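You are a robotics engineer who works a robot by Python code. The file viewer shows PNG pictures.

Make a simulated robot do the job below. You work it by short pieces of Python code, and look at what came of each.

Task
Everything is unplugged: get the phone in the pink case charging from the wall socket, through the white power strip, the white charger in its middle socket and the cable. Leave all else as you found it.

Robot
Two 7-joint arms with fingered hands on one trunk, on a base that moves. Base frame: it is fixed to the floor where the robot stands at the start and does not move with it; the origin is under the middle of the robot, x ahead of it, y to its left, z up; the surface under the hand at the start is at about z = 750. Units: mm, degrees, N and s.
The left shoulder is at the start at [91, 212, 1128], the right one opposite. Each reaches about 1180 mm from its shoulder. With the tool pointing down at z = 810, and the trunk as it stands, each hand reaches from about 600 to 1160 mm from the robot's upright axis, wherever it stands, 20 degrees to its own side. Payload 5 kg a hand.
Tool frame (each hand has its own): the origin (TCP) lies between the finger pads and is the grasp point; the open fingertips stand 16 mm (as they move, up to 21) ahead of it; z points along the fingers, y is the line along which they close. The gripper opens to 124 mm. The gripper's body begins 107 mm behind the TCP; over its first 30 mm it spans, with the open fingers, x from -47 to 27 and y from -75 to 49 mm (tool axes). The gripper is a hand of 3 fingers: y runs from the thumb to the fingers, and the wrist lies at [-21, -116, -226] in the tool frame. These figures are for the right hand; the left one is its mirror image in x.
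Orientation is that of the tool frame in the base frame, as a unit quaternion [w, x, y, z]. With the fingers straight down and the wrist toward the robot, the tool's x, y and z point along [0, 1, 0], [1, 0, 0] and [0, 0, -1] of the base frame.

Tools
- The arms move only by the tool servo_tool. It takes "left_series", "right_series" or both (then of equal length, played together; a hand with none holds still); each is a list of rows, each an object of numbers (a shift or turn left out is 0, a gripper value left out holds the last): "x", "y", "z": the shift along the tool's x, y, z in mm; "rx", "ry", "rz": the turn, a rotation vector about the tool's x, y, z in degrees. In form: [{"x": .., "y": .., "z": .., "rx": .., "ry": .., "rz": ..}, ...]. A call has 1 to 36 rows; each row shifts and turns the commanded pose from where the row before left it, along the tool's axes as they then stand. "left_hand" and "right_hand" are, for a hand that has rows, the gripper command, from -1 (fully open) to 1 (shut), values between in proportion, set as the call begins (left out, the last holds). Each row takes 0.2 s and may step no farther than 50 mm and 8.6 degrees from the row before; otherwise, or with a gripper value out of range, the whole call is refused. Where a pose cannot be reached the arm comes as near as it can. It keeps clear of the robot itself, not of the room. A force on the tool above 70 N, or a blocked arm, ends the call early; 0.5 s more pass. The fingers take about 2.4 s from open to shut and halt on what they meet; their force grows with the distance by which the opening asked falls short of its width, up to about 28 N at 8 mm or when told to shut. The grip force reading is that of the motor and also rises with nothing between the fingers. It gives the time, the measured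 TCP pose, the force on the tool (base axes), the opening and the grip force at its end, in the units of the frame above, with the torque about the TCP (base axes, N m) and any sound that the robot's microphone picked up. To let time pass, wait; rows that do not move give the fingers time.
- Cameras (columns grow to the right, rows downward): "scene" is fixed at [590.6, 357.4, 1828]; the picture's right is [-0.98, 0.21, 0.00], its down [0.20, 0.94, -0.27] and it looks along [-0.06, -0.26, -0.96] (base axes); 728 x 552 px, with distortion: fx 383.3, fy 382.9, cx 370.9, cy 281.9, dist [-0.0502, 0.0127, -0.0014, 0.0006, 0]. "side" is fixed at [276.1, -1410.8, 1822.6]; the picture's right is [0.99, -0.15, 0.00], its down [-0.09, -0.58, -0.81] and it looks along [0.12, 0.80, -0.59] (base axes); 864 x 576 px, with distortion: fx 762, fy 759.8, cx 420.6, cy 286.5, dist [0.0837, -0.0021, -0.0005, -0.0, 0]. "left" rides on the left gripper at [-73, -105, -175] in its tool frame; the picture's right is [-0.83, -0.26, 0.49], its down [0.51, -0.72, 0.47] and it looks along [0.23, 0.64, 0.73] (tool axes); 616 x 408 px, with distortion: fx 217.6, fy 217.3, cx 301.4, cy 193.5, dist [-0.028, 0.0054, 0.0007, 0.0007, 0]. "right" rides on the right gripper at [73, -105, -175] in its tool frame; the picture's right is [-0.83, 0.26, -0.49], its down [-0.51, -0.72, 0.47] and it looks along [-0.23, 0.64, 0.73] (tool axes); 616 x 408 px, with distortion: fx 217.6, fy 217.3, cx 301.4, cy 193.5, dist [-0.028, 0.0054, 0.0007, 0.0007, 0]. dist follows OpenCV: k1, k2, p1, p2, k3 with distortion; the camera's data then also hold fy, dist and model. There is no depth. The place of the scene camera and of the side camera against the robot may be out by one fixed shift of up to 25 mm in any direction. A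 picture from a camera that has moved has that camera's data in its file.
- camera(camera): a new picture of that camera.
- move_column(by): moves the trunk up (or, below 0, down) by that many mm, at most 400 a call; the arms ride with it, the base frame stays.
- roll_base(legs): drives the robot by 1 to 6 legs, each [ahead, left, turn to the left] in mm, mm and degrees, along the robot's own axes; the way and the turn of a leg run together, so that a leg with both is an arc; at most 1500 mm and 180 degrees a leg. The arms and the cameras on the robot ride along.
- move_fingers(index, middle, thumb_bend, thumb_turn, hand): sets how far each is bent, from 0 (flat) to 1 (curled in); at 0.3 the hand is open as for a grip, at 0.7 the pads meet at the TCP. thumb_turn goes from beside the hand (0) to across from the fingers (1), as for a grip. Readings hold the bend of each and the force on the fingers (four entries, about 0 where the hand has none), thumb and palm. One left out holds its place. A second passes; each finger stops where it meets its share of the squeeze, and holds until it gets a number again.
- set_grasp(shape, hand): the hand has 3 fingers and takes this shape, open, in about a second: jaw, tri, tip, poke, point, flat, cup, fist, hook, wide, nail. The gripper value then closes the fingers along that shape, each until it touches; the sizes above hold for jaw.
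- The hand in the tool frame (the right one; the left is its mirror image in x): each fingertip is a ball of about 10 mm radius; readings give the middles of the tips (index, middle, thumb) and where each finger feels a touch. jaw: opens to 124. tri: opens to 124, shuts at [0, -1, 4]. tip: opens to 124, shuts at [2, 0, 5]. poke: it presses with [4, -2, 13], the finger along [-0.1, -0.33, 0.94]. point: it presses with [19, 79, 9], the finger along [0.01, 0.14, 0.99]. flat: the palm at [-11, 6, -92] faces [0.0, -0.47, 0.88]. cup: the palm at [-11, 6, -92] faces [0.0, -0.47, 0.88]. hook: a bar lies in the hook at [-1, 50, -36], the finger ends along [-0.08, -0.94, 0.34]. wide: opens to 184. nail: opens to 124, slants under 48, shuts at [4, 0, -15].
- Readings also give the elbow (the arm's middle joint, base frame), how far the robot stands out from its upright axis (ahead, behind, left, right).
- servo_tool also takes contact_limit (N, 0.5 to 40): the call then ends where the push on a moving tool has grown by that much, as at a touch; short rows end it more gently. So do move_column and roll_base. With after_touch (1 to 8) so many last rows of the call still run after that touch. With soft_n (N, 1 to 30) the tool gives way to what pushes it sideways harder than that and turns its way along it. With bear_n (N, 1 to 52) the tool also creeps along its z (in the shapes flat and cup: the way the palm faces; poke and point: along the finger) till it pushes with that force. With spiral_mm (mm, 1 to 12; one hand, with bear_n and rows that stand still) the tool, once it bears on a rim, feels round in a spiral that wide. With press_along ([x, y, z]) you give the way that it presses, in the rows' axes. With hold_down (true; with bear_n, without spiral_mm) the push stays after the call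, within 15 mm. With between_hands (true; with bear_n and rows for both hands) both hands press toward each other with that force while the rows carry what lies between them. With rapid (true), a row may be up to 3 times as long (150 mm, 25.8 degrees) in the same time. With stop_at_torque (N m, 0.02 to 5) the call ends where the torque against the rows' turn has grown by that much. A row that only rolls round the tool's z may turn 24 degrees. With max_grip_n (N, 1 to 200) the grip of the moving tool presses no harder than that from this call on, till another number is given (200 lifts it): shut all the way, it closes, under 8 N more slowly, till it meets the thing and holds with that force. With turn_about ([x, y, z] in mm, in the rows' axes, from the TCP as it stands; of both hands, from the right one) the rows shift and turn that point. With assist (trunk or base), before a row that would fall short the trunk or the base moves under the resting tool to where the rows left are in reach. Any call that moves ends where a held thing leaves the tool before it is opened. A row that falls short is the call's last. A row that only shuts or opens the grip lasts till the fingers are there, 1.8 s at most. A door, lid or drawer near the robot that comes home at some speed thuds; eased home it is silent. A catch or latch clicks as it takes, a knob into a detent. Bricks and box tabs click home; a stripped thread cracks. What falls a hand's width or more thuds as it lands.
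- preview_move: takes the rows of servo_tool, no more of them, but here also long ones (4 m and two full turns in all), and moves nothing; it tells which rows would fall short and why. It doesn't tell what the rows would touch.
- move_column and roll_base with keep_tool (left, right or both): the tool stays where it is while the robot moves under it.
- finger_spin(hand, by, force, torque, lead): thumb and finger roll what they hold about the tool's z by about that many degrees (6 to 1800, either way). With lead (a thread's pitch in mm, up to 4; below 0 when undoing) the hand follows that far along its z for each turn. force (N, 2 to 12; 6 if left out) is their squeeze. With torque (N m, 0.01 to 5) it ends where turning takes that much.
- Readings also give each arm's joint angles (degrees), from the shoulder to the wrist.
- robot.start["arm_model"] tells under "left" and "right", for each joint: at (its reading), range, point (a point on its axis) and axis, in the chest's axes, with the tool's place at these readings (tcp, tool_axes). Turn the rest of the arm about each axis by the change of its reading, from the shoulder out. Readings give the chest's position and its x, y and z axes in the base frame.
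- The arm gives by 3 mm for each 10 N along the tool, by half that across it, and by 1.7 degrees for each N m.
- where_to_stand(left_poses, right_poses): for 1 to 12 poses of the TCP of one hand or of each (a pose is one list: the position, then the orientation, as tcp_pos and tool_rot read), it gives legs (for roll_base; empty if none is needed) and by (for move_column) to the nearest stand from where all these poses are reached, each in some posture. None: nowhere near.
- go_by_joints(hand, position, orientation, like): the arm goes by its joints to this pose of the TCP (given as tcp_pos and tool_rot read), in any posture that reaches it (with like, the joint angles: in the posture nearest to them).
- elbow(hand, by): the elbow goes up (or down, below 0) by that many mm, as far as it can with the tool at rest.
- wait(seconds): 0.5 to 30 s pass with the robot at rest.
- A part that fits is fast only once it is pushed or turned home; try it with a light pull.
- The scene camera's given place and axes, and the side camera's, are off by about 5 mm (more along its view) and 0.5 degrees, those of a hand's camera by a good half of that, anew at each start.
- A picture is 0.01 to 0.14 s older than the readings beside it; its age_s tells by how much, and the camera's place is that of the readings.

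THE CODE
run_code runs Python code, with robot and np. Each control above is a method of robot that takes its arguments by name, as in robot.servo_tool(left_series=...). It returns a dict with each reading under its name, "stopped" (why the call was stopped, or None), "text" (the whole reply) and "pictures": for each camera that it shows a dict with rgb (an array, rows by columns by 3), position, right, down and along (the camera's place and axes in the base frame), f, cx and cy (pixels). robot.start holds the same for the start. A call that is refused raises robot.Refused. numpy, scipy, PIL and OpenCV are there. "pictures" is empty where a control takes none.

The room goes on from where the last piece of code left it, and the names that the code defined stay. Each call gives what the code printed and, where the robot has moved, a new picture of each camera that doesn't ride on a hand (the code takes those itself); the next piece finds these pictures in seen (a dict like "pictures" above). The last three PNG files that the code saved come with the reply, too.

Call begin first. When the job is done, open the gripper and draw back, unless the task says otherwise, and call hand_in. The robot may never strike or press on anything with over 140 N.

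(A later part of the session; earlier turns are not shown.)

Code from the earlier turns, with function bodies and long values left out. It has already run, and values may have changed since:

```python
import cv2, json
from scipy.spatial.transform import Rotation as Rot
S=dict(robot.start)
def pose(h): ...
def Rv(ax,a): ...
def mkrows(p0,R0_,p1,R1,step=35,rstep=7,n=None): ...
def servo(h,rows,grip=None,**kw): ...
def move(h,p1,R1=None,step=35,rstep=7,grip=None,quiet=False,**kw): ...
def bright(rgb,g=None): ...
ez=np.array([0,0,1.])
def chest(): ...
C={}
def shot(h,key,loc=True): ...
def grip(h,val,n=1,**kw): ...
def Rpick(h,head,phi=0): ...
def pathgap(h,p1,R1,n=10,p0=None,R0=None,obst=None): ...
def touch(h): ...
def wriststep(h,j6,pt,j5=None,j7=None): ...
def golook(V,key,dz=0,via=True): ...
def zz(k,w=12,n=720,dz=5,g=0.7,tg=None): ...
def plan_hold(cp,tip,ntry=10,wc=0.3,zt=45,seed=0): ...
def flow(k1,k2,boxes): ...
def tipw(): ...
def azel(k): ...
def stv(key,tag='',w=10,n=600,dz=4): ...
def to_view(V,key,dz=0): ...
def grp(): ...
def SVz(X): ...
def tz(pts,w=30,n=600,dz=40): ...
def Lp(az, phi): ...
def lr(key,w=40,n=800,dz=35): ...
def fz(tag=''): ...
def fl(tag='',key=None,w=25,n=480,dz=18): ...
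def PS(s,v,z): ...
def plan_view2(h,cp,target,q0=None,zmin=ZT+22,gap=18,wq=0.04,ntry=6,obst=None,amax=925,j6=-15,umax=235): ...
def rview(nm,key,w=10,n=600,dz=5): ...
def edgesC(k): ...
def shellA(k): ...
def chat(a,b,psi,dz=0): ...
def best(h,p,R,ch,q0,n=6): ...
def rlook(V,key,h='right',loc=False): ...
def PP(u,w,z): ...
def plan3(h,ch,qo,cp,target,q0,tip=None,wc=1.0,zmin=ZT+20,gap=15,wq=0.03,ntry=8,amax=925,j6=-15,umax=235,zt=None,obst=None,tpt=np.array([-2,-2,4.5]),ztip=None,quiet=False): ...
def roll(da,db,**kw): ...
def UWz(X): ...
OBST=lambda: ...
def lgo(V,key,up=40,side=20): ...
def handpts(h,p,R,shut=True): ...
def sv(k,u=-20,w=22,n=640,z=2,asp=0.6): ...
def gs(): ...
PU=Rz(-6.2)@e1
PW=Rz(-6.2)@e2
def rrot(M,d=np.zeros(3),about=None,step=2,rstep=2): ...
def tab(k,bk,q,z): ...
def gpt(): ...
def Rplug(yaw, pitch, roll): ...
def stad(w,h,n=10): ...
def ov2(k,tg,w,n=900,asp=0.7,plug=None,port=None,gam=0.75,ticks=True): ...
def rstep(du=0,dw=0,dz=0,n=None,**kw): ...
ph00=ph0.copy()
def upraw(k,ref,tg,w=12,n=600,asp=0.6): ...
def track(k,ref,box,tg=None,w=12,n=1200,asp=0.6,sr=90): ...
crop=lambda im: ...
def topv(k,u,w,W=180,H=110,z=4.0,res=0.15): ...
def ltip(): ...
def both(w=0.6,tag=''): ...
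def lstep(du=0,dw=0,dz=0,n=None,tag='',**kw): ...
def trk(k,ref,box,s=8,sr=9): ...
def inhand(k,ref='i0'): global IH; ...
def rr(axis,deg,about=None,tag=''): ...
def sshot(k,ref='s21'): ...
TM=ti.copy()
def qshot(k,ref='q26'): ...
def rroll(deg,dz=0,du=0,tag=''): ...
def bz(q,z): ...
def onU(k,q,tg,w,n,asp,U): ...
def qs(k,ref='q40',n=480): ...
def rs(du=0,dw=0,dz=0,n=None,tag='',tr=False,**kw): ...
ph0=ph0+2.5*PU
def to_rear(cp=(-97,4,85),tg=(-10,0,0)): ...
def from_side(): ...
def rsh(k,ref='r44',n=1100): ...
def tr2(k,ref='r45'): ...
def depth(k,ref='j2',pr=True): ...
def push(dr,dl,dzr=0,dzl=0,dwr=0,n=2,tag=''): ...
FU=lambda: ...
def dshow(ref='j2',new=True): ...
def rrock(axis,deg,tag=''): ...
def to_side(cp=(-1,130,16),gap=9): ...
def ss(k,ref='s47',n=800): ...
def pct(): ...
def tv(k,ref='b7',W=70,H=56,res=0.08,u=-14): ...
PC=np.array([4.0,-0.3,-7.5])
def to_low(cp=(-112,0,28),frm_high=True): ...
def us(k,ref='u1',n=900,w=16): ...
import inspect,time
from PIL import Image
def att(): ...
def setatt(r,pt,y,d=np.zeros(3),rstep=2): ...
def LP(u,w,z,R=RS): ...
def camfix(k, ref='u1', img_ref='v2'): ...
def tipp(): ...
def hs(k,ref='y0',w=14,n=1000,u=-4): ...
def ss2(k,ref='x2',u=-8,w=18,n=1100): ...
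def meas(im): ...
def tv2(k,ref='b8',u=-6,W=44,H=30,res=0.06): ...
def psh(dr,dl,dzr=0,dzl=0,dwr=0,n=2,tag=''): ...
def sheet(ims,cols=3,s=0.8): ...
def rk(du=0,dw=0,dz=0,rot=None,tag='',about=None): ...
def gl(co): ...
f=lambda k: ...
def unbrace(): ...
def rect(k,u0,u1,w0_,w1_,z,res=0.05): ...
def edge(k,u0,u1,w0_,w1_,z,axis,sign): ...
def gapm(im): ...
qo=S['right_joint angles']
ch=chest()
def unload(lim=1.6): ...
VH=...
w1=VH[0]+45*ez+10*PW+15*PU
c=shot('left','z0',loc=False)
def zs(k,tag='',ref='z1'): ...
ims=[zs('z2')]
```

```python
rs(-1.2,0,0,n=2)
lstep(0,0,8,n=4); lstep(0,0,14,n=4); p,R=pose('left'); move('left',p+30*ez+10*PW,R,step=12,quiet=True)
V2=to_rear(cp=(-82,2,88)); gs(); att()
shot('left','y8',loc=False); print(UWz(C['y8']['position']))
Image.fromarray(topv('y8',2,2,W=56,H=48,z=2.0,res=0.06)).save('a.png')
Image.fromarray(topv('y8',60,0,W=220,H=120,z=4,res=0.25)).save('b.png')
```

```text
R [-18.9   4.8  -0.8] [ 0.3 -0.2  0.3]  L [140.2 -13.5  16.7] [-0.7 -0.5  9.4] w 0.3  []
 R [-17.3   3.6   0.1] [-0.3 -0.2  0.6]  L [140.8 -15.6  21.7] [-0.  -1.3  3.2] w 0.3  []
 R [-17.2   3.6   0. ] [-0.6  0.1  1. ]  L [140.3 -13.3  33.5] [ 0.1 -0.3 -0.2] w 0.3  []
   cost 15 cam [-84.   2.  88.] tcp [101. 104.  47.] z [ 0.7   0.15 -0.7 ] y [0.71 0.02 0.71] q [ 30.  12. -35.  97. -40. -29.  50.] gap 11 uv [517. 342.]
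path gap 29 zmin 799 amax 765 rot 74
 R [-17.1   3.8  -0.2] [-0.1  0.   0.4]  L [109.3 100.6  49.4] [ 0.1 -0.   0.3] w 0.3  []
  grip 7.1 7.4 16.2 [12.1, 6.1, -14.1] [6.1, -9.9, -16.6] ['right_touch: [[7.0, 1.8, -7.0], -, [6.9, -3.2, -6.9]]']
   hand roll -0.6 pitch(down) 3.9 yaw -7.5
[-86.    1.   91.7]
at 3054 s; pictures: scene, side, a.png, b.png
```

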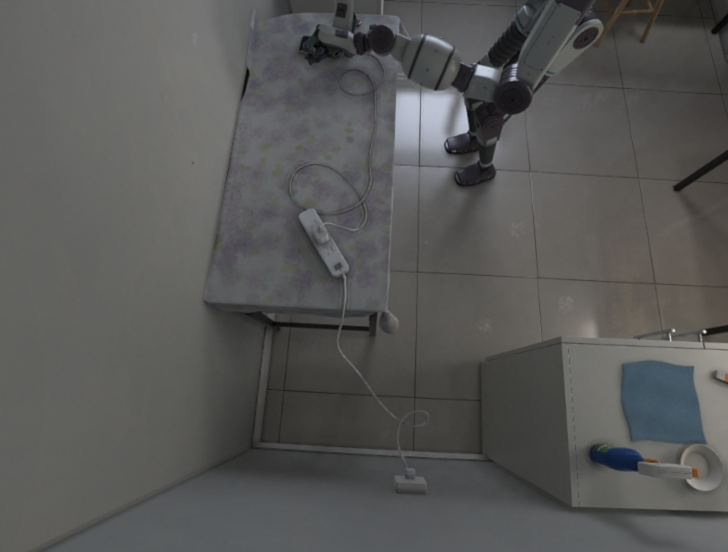

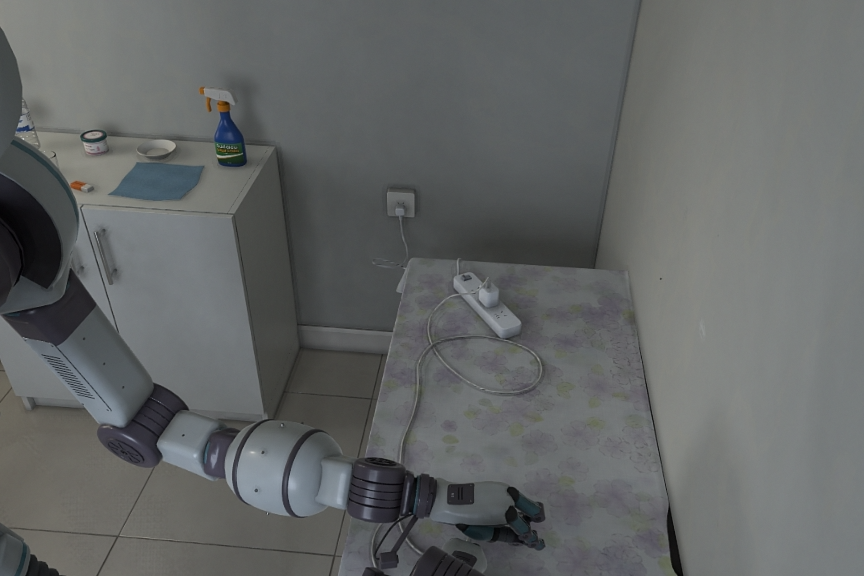

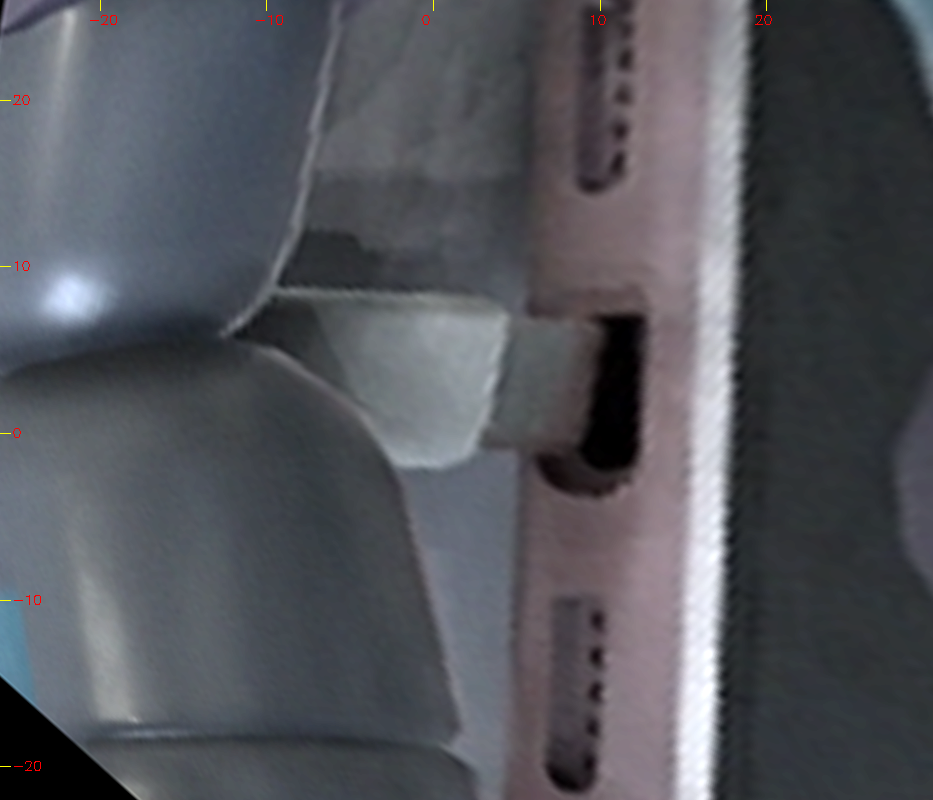

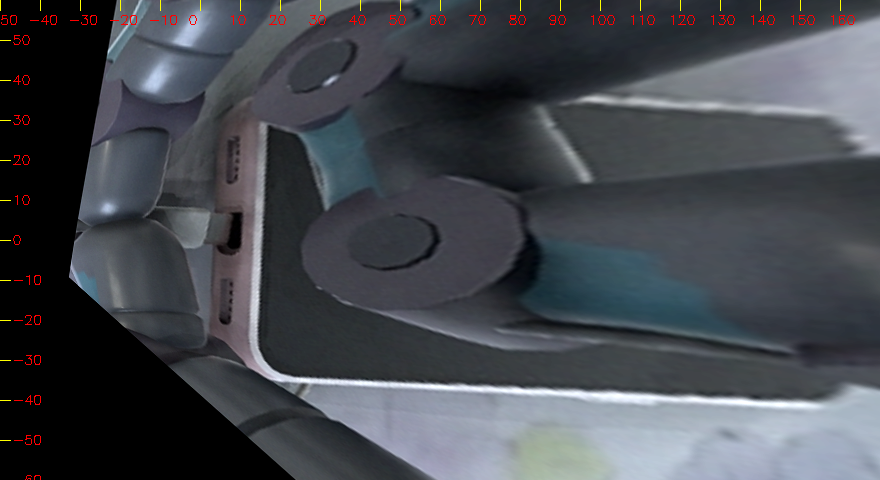

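```python
ph0=ph0+7*PU+2.0*PW; Mz=Rv(ez,-2.7); PU=Mz@PU; PW=Mz@PW; MM=np.stack([PU,PW,ez]); H0=-14.2
def att():
    p,R=pose('right'); v=np.degrees(Rot.from_matrix(R@Rpick('right',H0).T).as_rotvec())@MM.T; print('   hand roll %.1f pitch(down) %.1f yaw %.1f'%tuple(v)); return v
def setatt(r,pt,y,d=np.zeros(3),rstep=2):
    p,R=pose('right'); T=Rv(ez,y)@Rv(PW,pt)@Rv(PU,r)@Rpick('right',H0)
    rrot(T@R.T,d=d,step=1.5,rstep=rstep); both(); att()
print(UWz(ph0),UWz(ph00))
rs(-5,0,1,n=4)
setatt(0.5,0.5,-2,d=-3*PU-1*PW)
for i in range(7):
    if S['right_mean force'][2]>1.5: break
    rs(0,0,-0.8,n=1)
grip('right',0.86,n=5,max_grip_n=5); both(); gs()
hs.__defaults__=('y8',18,900,-14); a=hs('y9')
Image.fromarray(a).save('a.png')
```

```text
[0. 0. 0.] [-10.4  -3.5   0. ]
 R [-30.9   0.7   0.8] [ 0.2 -0.1  0.1]  L [ 97.5 103.3  49.4] [-0.4  0.3  0. ] w 0.3  []
 R [-33.6  -0.1   1.7] [-0.   0.2  0.2]  L [ 97.5 103.3  49.2] [-0.4  0.1  0. ] w 0.3  []
   hand roll 0.6 pitch(down) 0.3 yaw -2.4
 R [-33.2  -1.    0.1] [0.2 0.2 0.4]  L [ 97.5 103.3  49.2] [-0.2  0.3  0.2] w 0.3  []
 R [-33.8   0.7   0.3] [ 0.4 -0.   0.1]  L [ 97.5 103.3  49.2] [-0.  -0.3  0.2] w 0.3  []
 R [-32.9  -1.3  -2.3] [ 0.3 -0.1 -0.1]  L [ 97.5 103.3  49.2] [ 0.2 -0.2  0.2] w 0.3  []
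 R [-32.8  -1.3  -2.3] [0.1 0.1 0.4]  L [ 97.5 103.3  49.2] [ 0.1 -0.1  0. ] w 0.3  []
 R [-34.3   0.6  -3.3] [0.1 0.1 0.7]  L [ 97.5 103.3  49.2] [-0.1 -0.  -0.2] w 0.3  []
 R [-34.3   0.6  -3.6] [ 0.2 -0.1  2.3]  L [ 97.4 103.3  49.2] [-0.3  0.5  0.2] w 0.3  []
 R [-33.4   0.7  -2.2] [ 0.2 -0.2  0.3]  L [ 97.6 103.2  49.3] [ 0.1  0.1 -0.3] w 9.0  []
  grip 0.0 0.1 0.0 [5.4, 14.9, -15.1] [2.7, -15.2, -16.3] []
at 3072 s; pictures: scene, side, a.png
```

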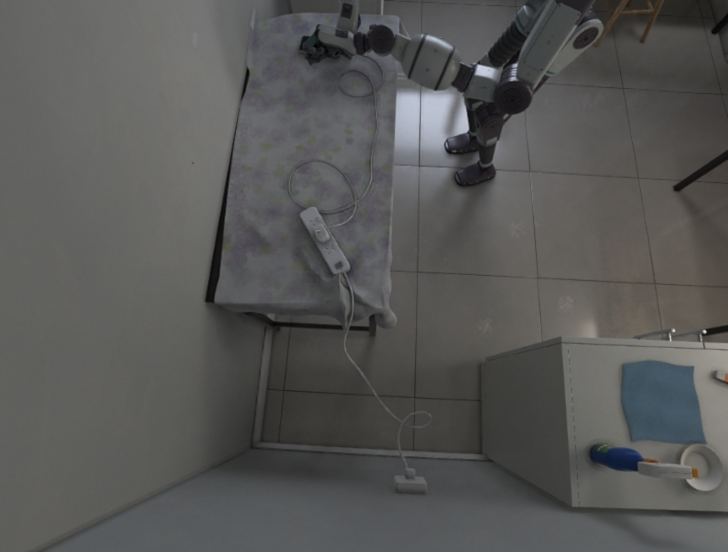

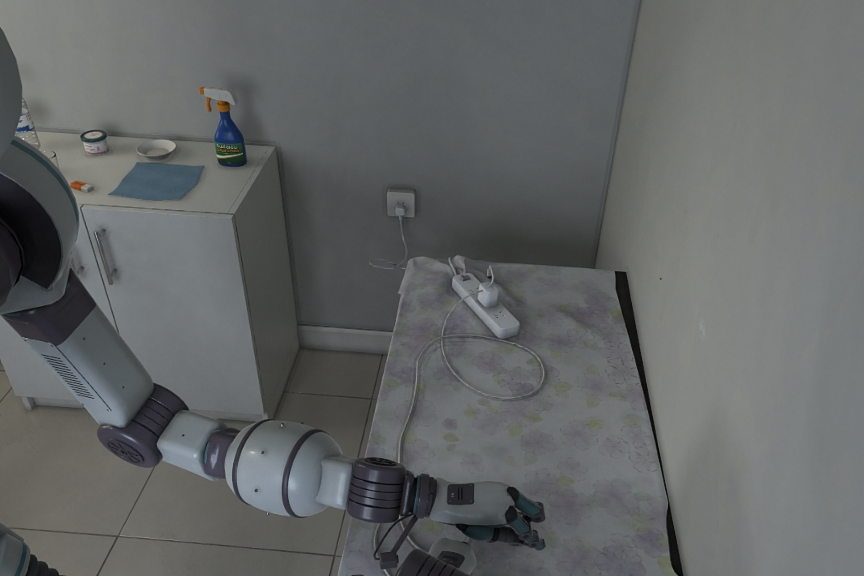

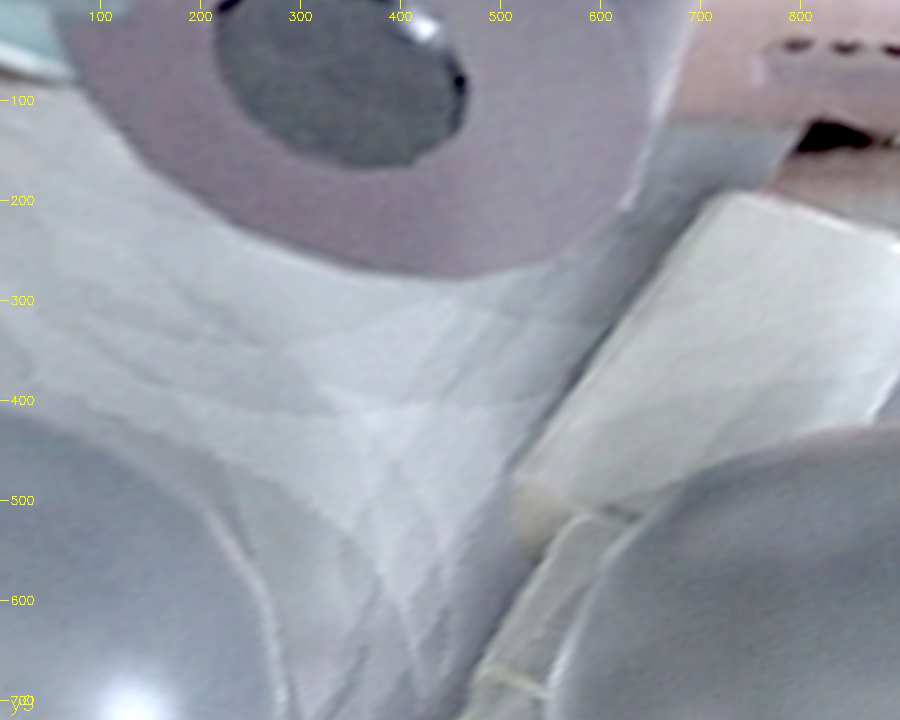

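```python
s0=seen['scene']['rgb'].copy(); d0=seen['side']['rgb'].copy()
both(2.0)
s1=robot.camera(camera='scene')['pictures']['scene']['rgb']; d1=robot.camera(camera='side')['pictures']['side']['rgb']
f=lambda im: cv2.resize(bright(im[0:350,190:420]),None,fx=3,fy=3,interpolation=cv2.INTER_CUBIC)
Image.fromarray(np.hstack([f(s0),f(s1)])).save('a.png')
c=shot('left','y10',loc=False); Image.fromarray(cv2.resize(bright(c['rgb']),None,fx=2,fy=2,interpolation=cv2.INTER_CUBIC)).save('b.png')
c=shot('right','r10',loc=False); Image.fromarray(cv2.resize(bright(c['rgb']),None,fx=2,fy=2,interpolation=cv2.INTER_CUBIC)).save('c.png')
```

```text
R [-33.4   0.8  -1.7] [ 0.2 -0.   1.6]  L [ 97.5 103.3  49.3] [ 0.1 -0.1  0. ] w 9.0  []
at 3079 s; pictures: scene, side, a.png, b.png, c.png
```

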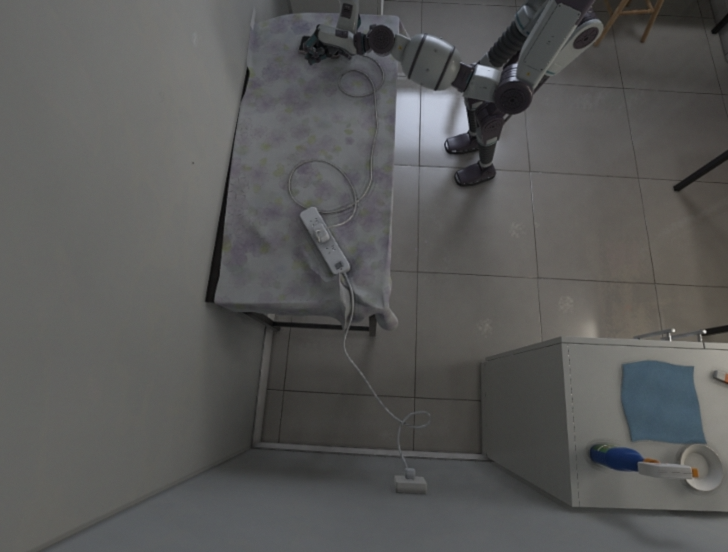

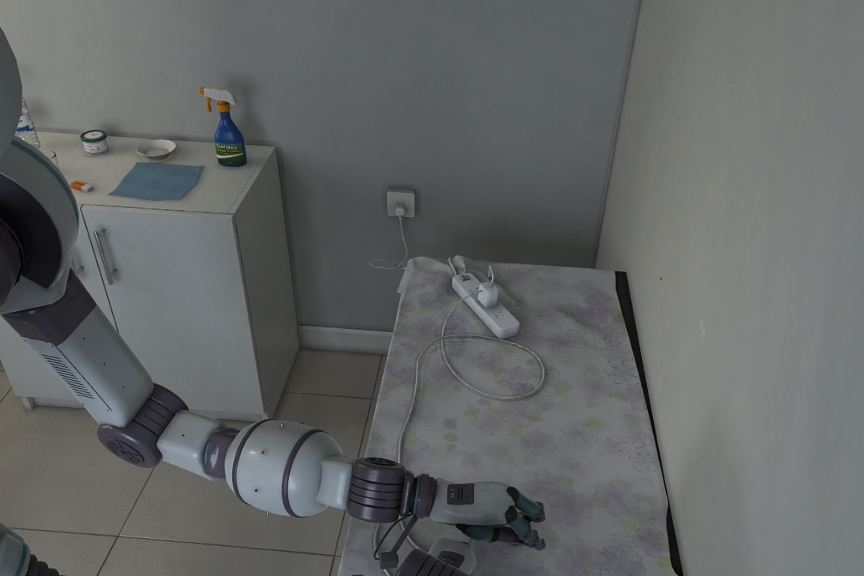

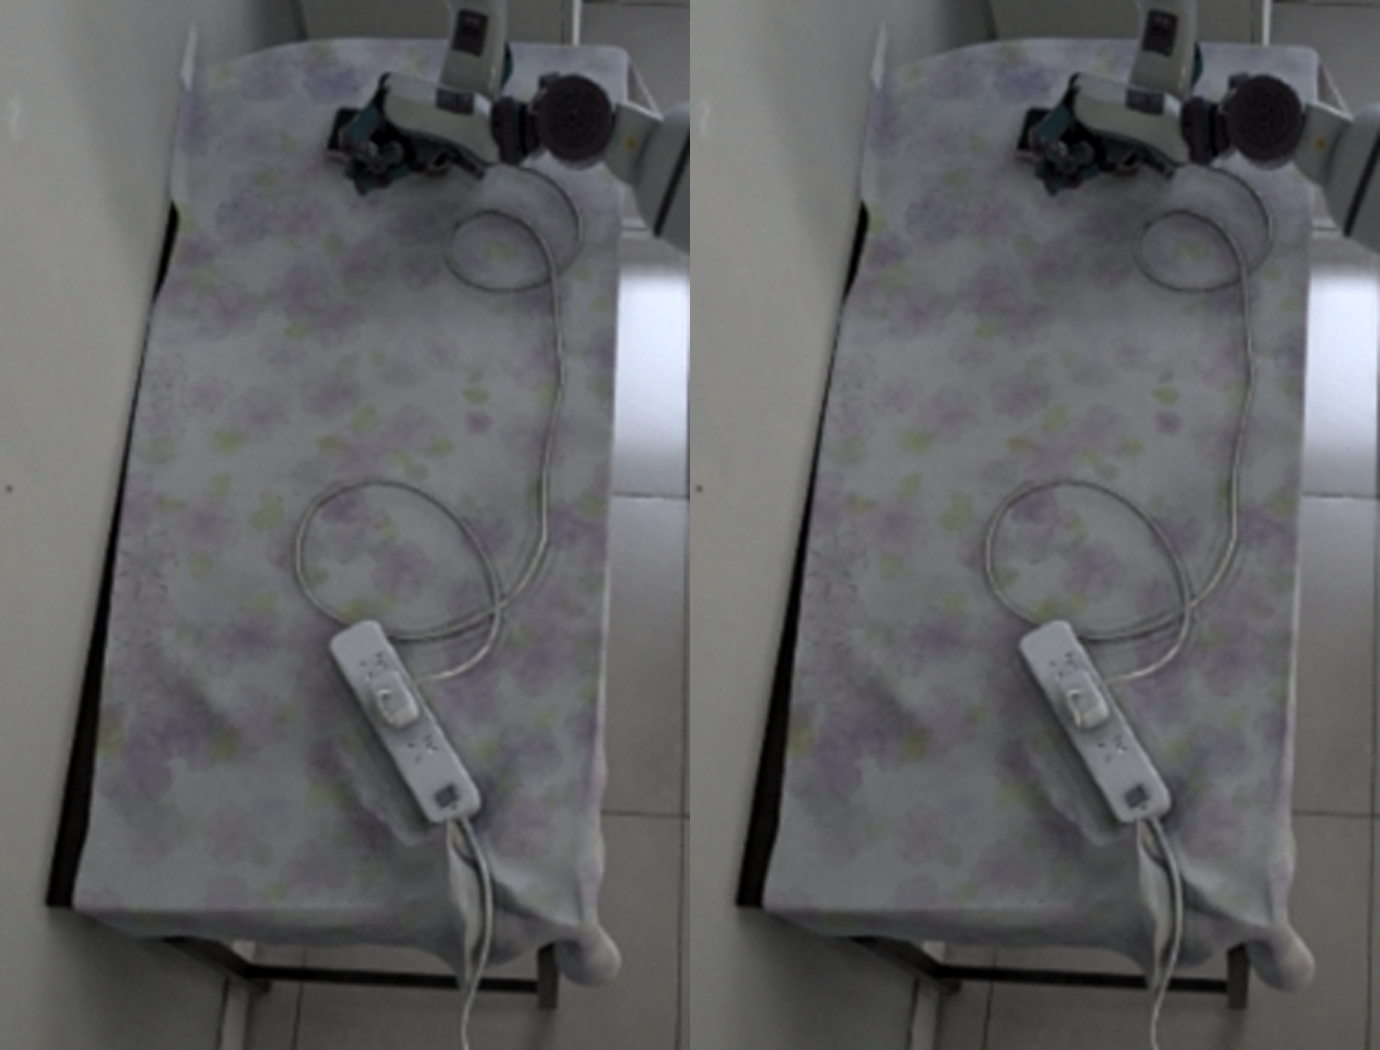

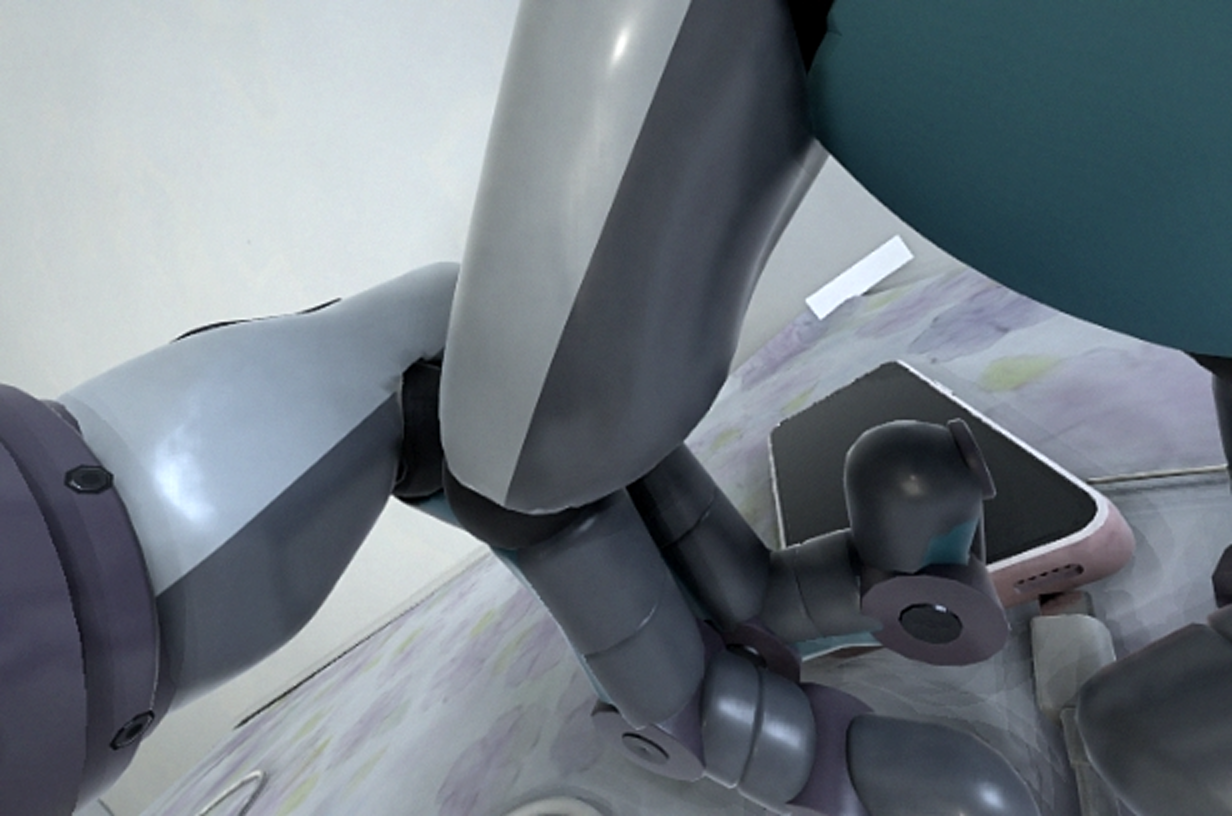

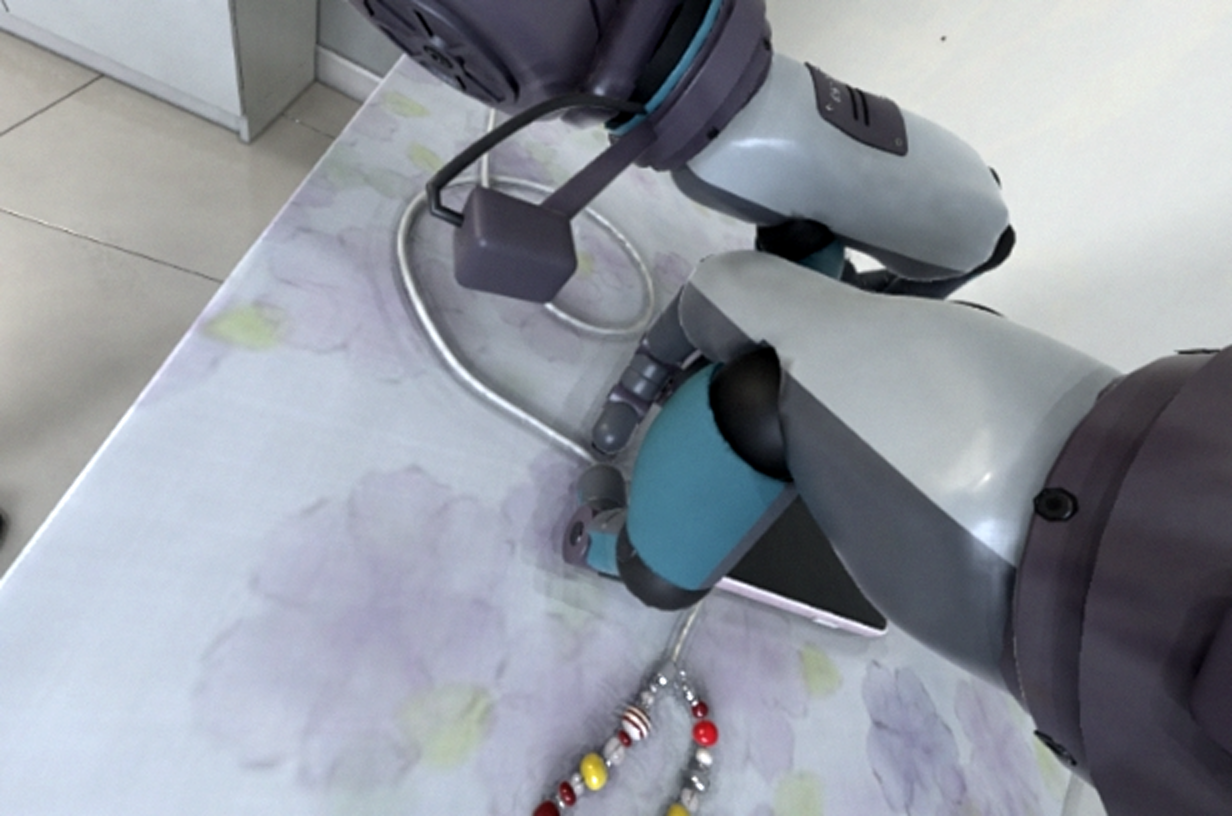

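```python
t_=time.time()
a=hs('y11',w=22,u=-18); Image.fromarray(a).save('a.png')
Image.fromarray(topv('y11',-18,-4,W=56,H=44,z=-1.0,res=0.06)).save('b.png')
print(UWz(pct()),time.time()-t_)
```

```text
[-33.4   0.8  -1.7] 13.893242359161377
at 3081 s; pictures: a.png, b.png
```

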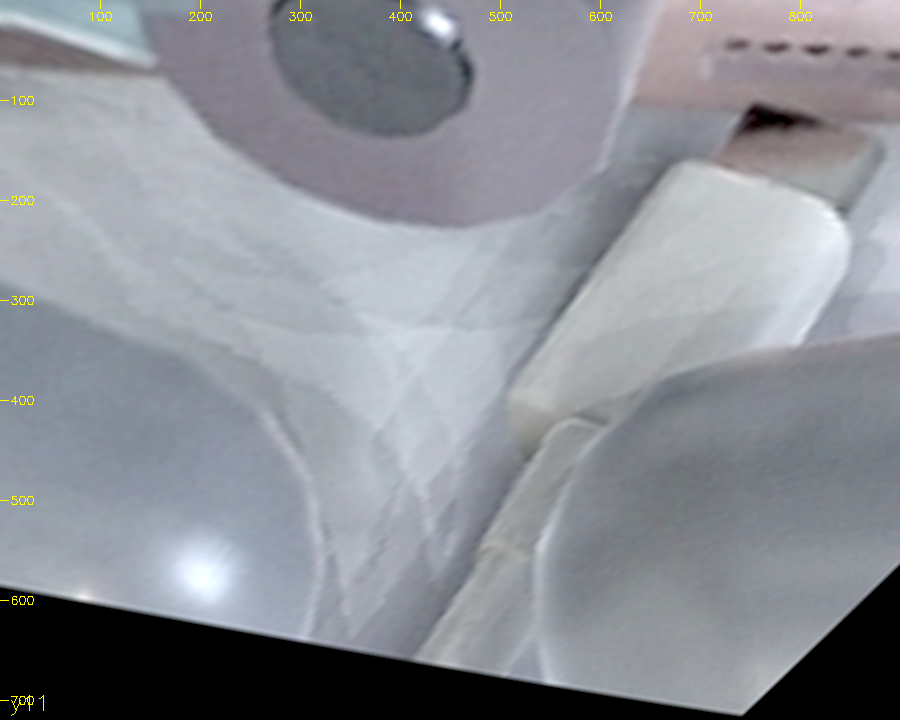

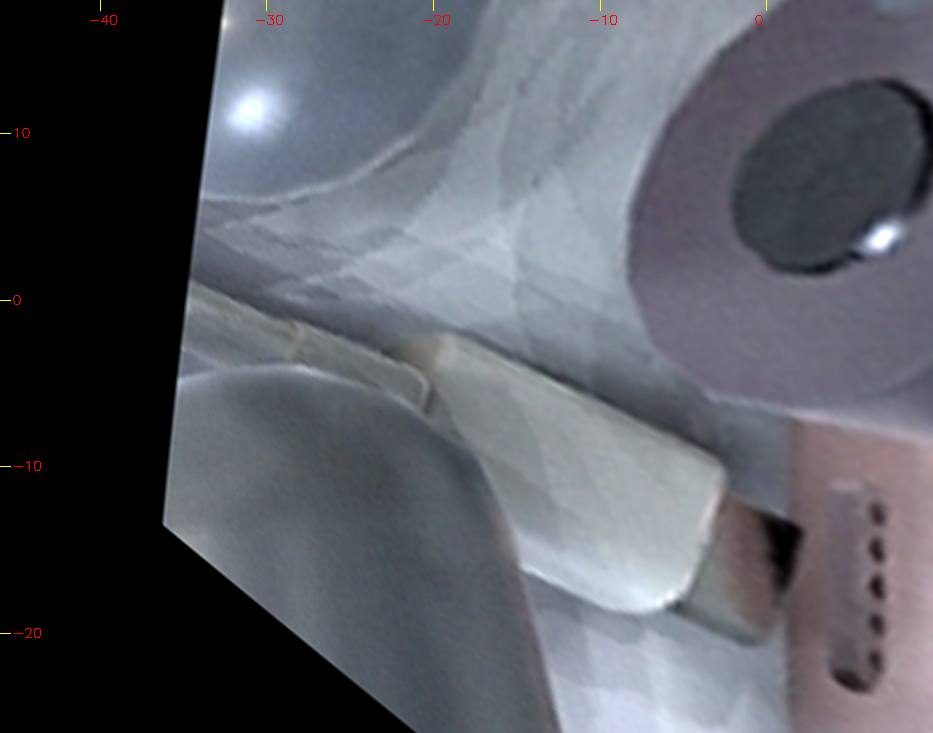

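```python
t_=time.time()
p,R=pose('right'); T=Rv(ez,-15)@Rv(PU,0.5)@Rpick('right',H0)
p1=PP(-24.6,-4.0,-1.2)-T@PC
rows=mkrows(np.zeros(3),R,0.8*ez,R,1,1,n=1)+mkrows(p+0.8*ez,R,p1,T,2.5,3.2,n=4)
servo('right',rows); both(0.5); att()
a=hs('y12',w=22,u=-18)
grip('right',1,n=5,max_grip_n=5); both(0.5); gs()
b=hs('y13',w=22,u=-18); Image.fromarray(np.hstack([a,b])).save('a.png'); print(time.time()-t_)
```

```text
R [-24.1  -4.7  -3.9] [-0.  -0.3 -0.1]  L [ 97.5 103.3  49.5] [0.3 0.3 0. ] w 9.0  []
   hand roll 0.5 pitch(down) 0.1 yaw -14.5
 R [-24.1  -4.5  -3.7] [-0.2  0.8  1.1]  L [ 97.5 103.3  49.4] [-0.1  0.2 -0. ] w 0.2  []
  grip 6.1 7.0 5.0 [6.5, 10.7, -13.5] [2.9, -11.4, -16.4] ['right_touch: [[2.9, 2.5, -6.1], -, [-1.4, -4.3, -7.7]]']
72.8216290473938
at 3089 s; pictures: scene, side, a.png
```

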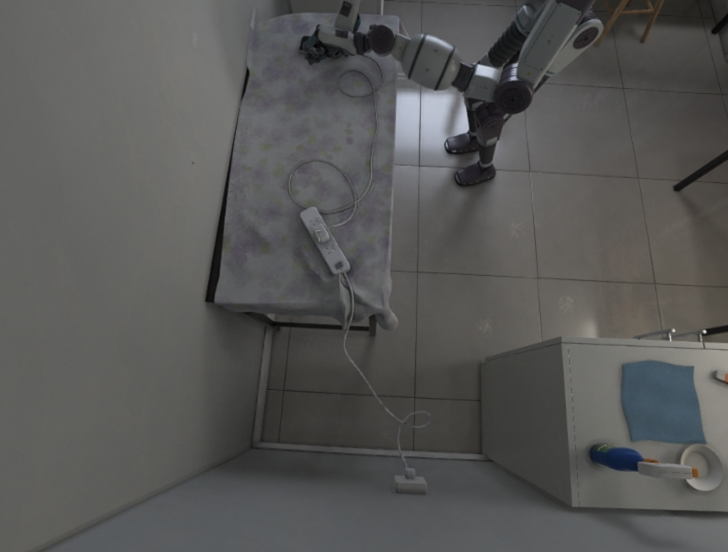

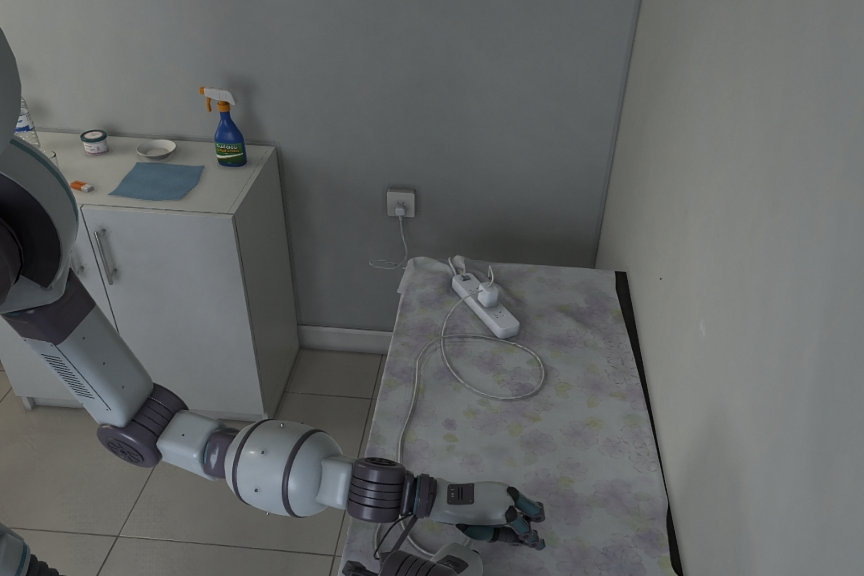

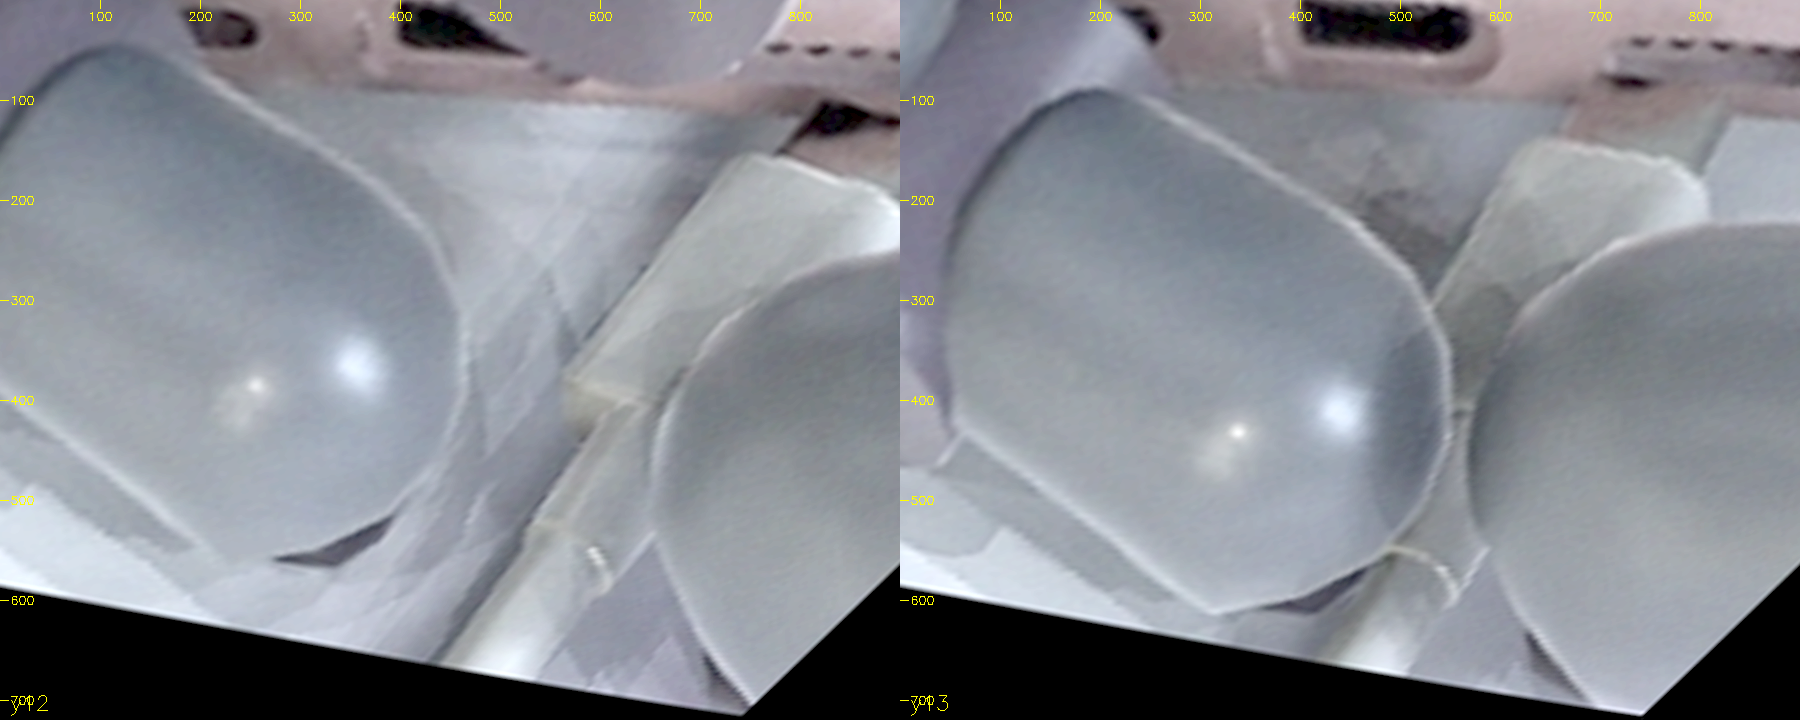

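```python
t_=time.time()
p,R=pose('right'); T=Rv(ez,0)@Rv(PW,1.5)@Rv(PU,0.0)@Rpick('right',H0)
pm=p-4*PU+2*ez; p1=PP(-32,0,-0.8)-T@PC
rows=mkrows(p,R,pm,R,3,3,n=2)+mkrows(pm,R,p1,T,2.5,3.2,n=4)
servo('right',rows,1,max_grip_n=14); both(0.5); att(); gs()
c=shot('left','y14',loc=False); C['y14']=dict(C['y8'],rgb=c['rgb'])
Image.fromarray(topv('y14',-8,0,W=56,H=44,z=2.0,res=0.06)).save('a.png'); print(time.time()-t_)
```

```text
R [-32.6  -1.2  -0.8] [-0.   0.2  0.3]  L [ 97.6 103.3  49.4] [-0.   0.1  0.1] w 0.2  []
   hand roll -0.1 pitch(down) 1.4 yaw -0.3
  grip 14.3 17.3 13.9 [6.1, 8.4, -14.1] [3.0, -9.8, -16.2] ['right_touch: [[1.5, 3.5, -6.8], -, [-0.9, -3.7, -8.7]]']
59.716161489486694
at 3093 s; pictures: scene, side, a.png
```

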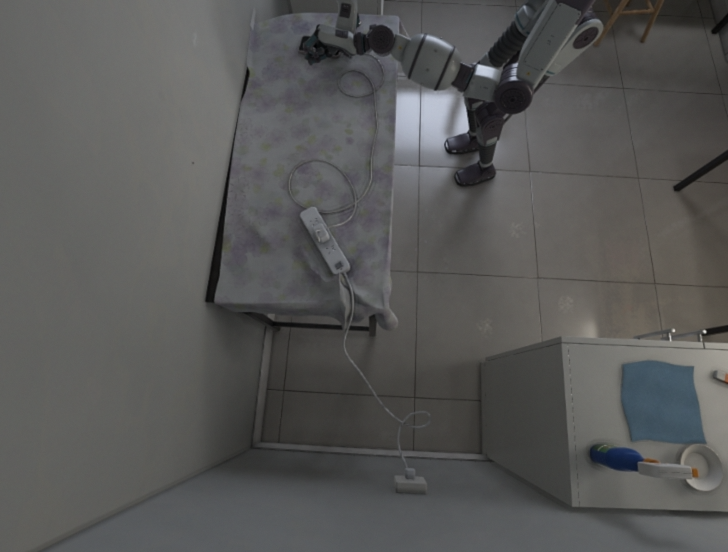

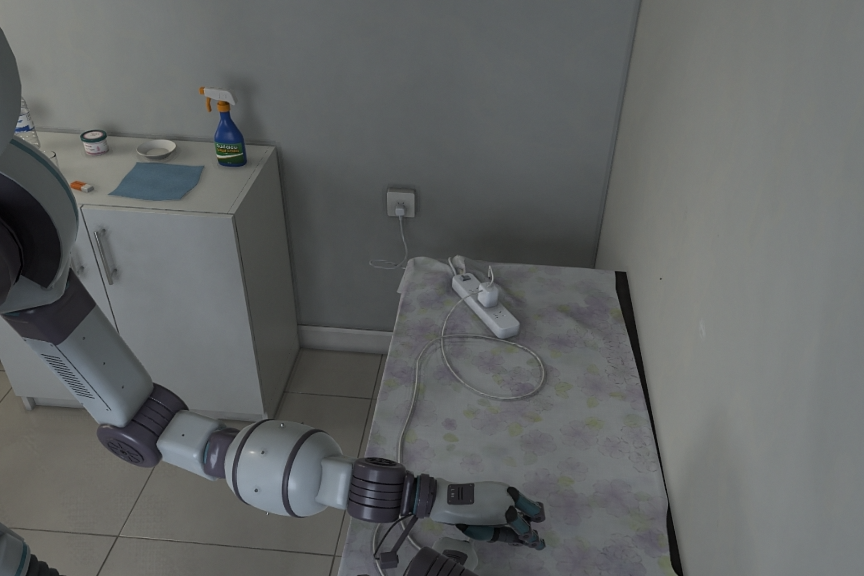

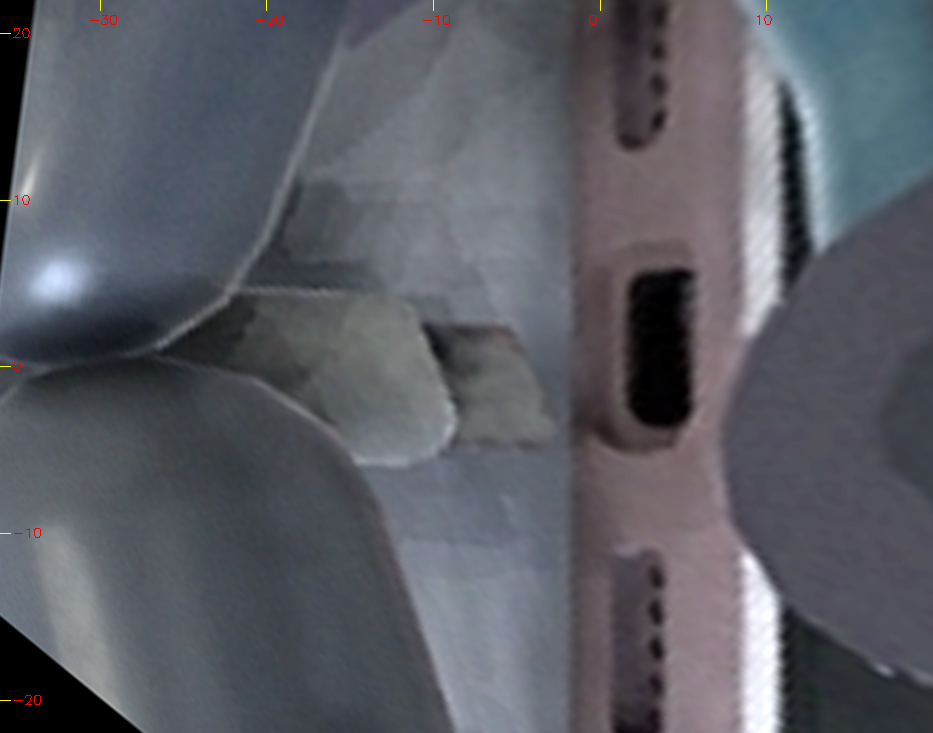

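```python
t_=time.time()
def rmove(u,w,z,r,pt,y,n=2,g=None,wait=0.5,**kw):
    p,R=pose('right'); T=Rv(ez,y)@Rv(PW,pt)@Rv(PU,r)@Rpick('right',H0)
    servo('right',mkrows(p,R,PP(u,w,z)-T@PC,T,5,5,n=n),g,**kw)
    if wait: both(wait)
    else: print('R',UWz(pct()),(MM@np.array(S['right_ft_force'])).round(1),S['right_width'])
def tpv(k,u=-8,z=2.0,W=56,H=44,res=0.06):
    c=shot('left',k,loc=False); C[k]=dict(C['y8'],rgb=c['rgb']); return topv(k,u,0,W=W,H=H,z=z,res=res)
rmove(-30.5,-0.5,-3.4,0.5,0,-4,n=2,wait=0)
grip('right',0.94,n=3,max_grip_n=5); print(UWz(pct()),S['right_ft_force'],S['right_width']); gs()
Image.fromarray(tpv('y15',z=-1.0)).save('a.png'); print(time.time()-t_)
```

```text
R [-30.4   0.7  -3.1] [-0.2  0.6  2.6] 0.2
[-30.8   0.   -3.6] [-0.4, -0.2, 0.2] 5.6
  grip 0.1 0.0 0.1 [6.4, 13.0, -14.5] [3.7, -12.6, -17.1] []
41.88706564903259
at 3098 s; pictures: scene, side, a.png
```

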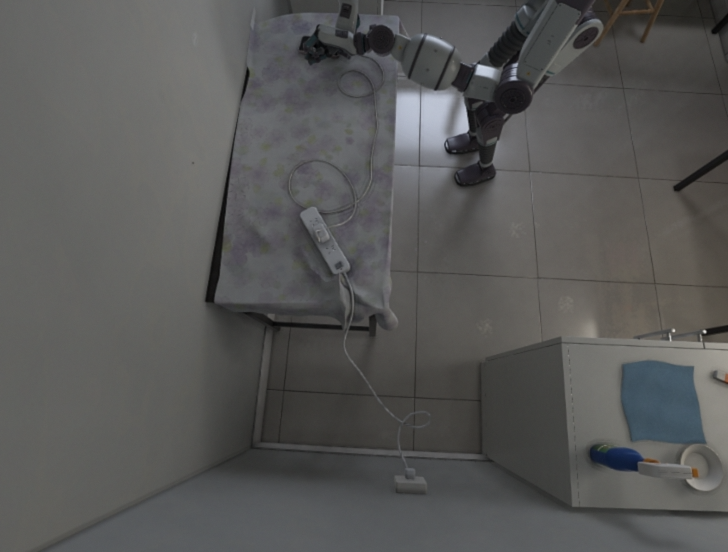

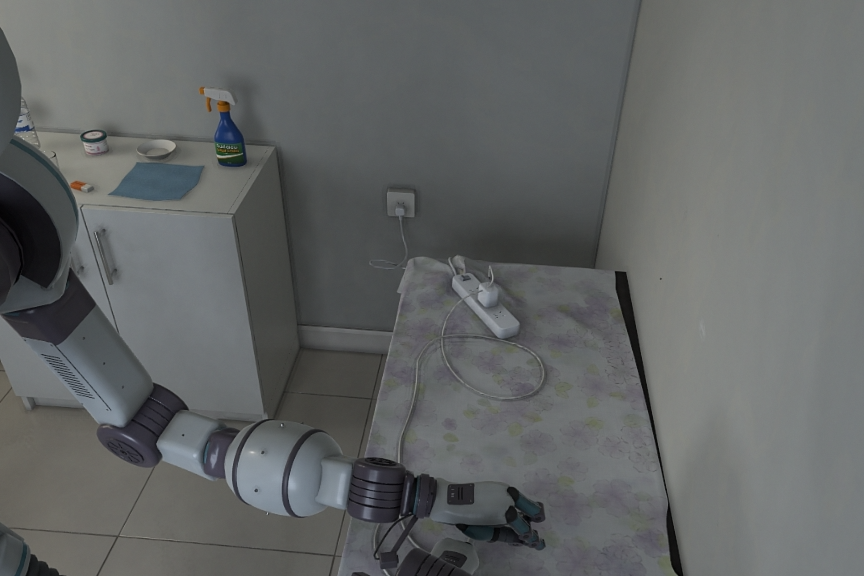

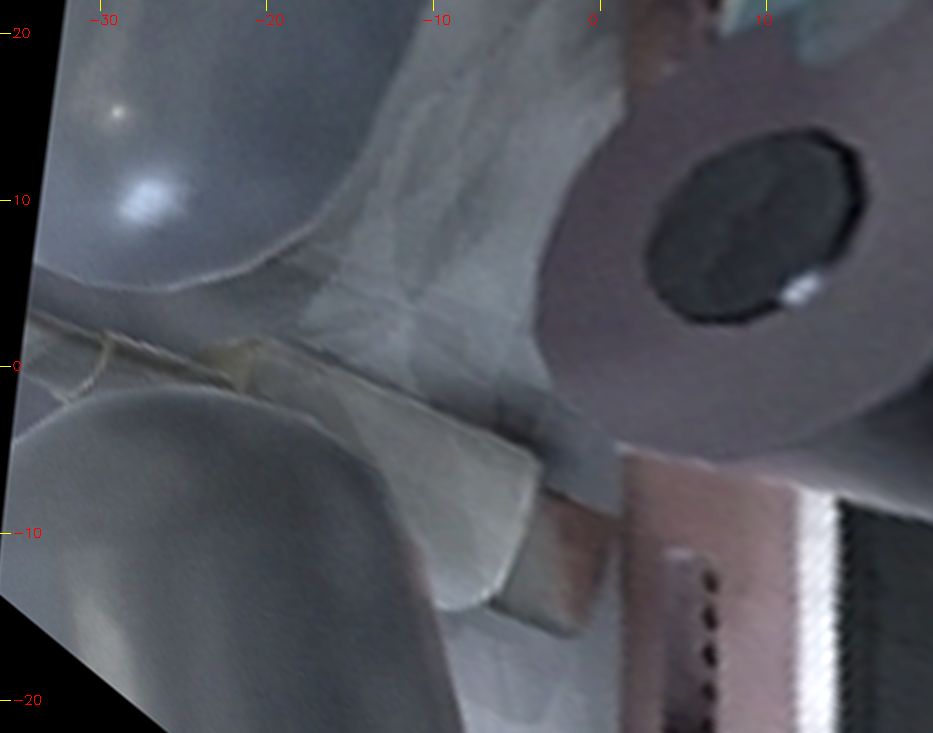

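```python
t_=time.time()
rmove(-28.0,-0.6,-3.9,0.5,0,-19,n=4,wait=0)
grip('right',1,n=4,max_grip_n=5); gs()
a=tpv('y16',z=-1.0)
p,R=pose('right'); T=Rv(ez,-1)@Rv(PW,1.5)@Rv(PU,0.0)@Rpick('right',H0)
pm=p-2*PU+2*ez; p1=PP(-32.5,0.5,-0.8)-T@PC
servo('right',mkrows(p,R,pm,R,3,3,n=2)+mkrows(pm,R,p1,T,2.5,3.2,n=5),1,max_grip_n=14); print(UWz(pct()),S['right_ft_force']); att(); gs()
b=tpv('y17'); Image.fromarray(np.hstack([a,b])).save('a.png'); print(time.time()-t_)
```

```text
R [-28.1   0.3  -3.7] [ 0.5 -0.1  0. ] 5.5
  grip 4.2 4.2 4.3 [5.7, 8.1, -14.6] [3.3, -9.8, -15.5] ['right_touch: [[2.1, 1.1, -6.2], -, [0.1, -2.9, -9.0]]']
[-31.7  -0.7  -2.1] [-0.1, 0.6, -0.1]
   hand roll -0.2 pitch(down) 1.6 yaw -1.0
  grip 6.7 6.3 12.5 [5.7, 8.1, -14.6] [3.3, -9.8, -15.5] ['right_touch: [[1.2, 0.4, -7.1], -, [0.1, -1.8, -9.3]]']
99.37402033805847
at 3107 s; pictures: scene, side, a.png
```

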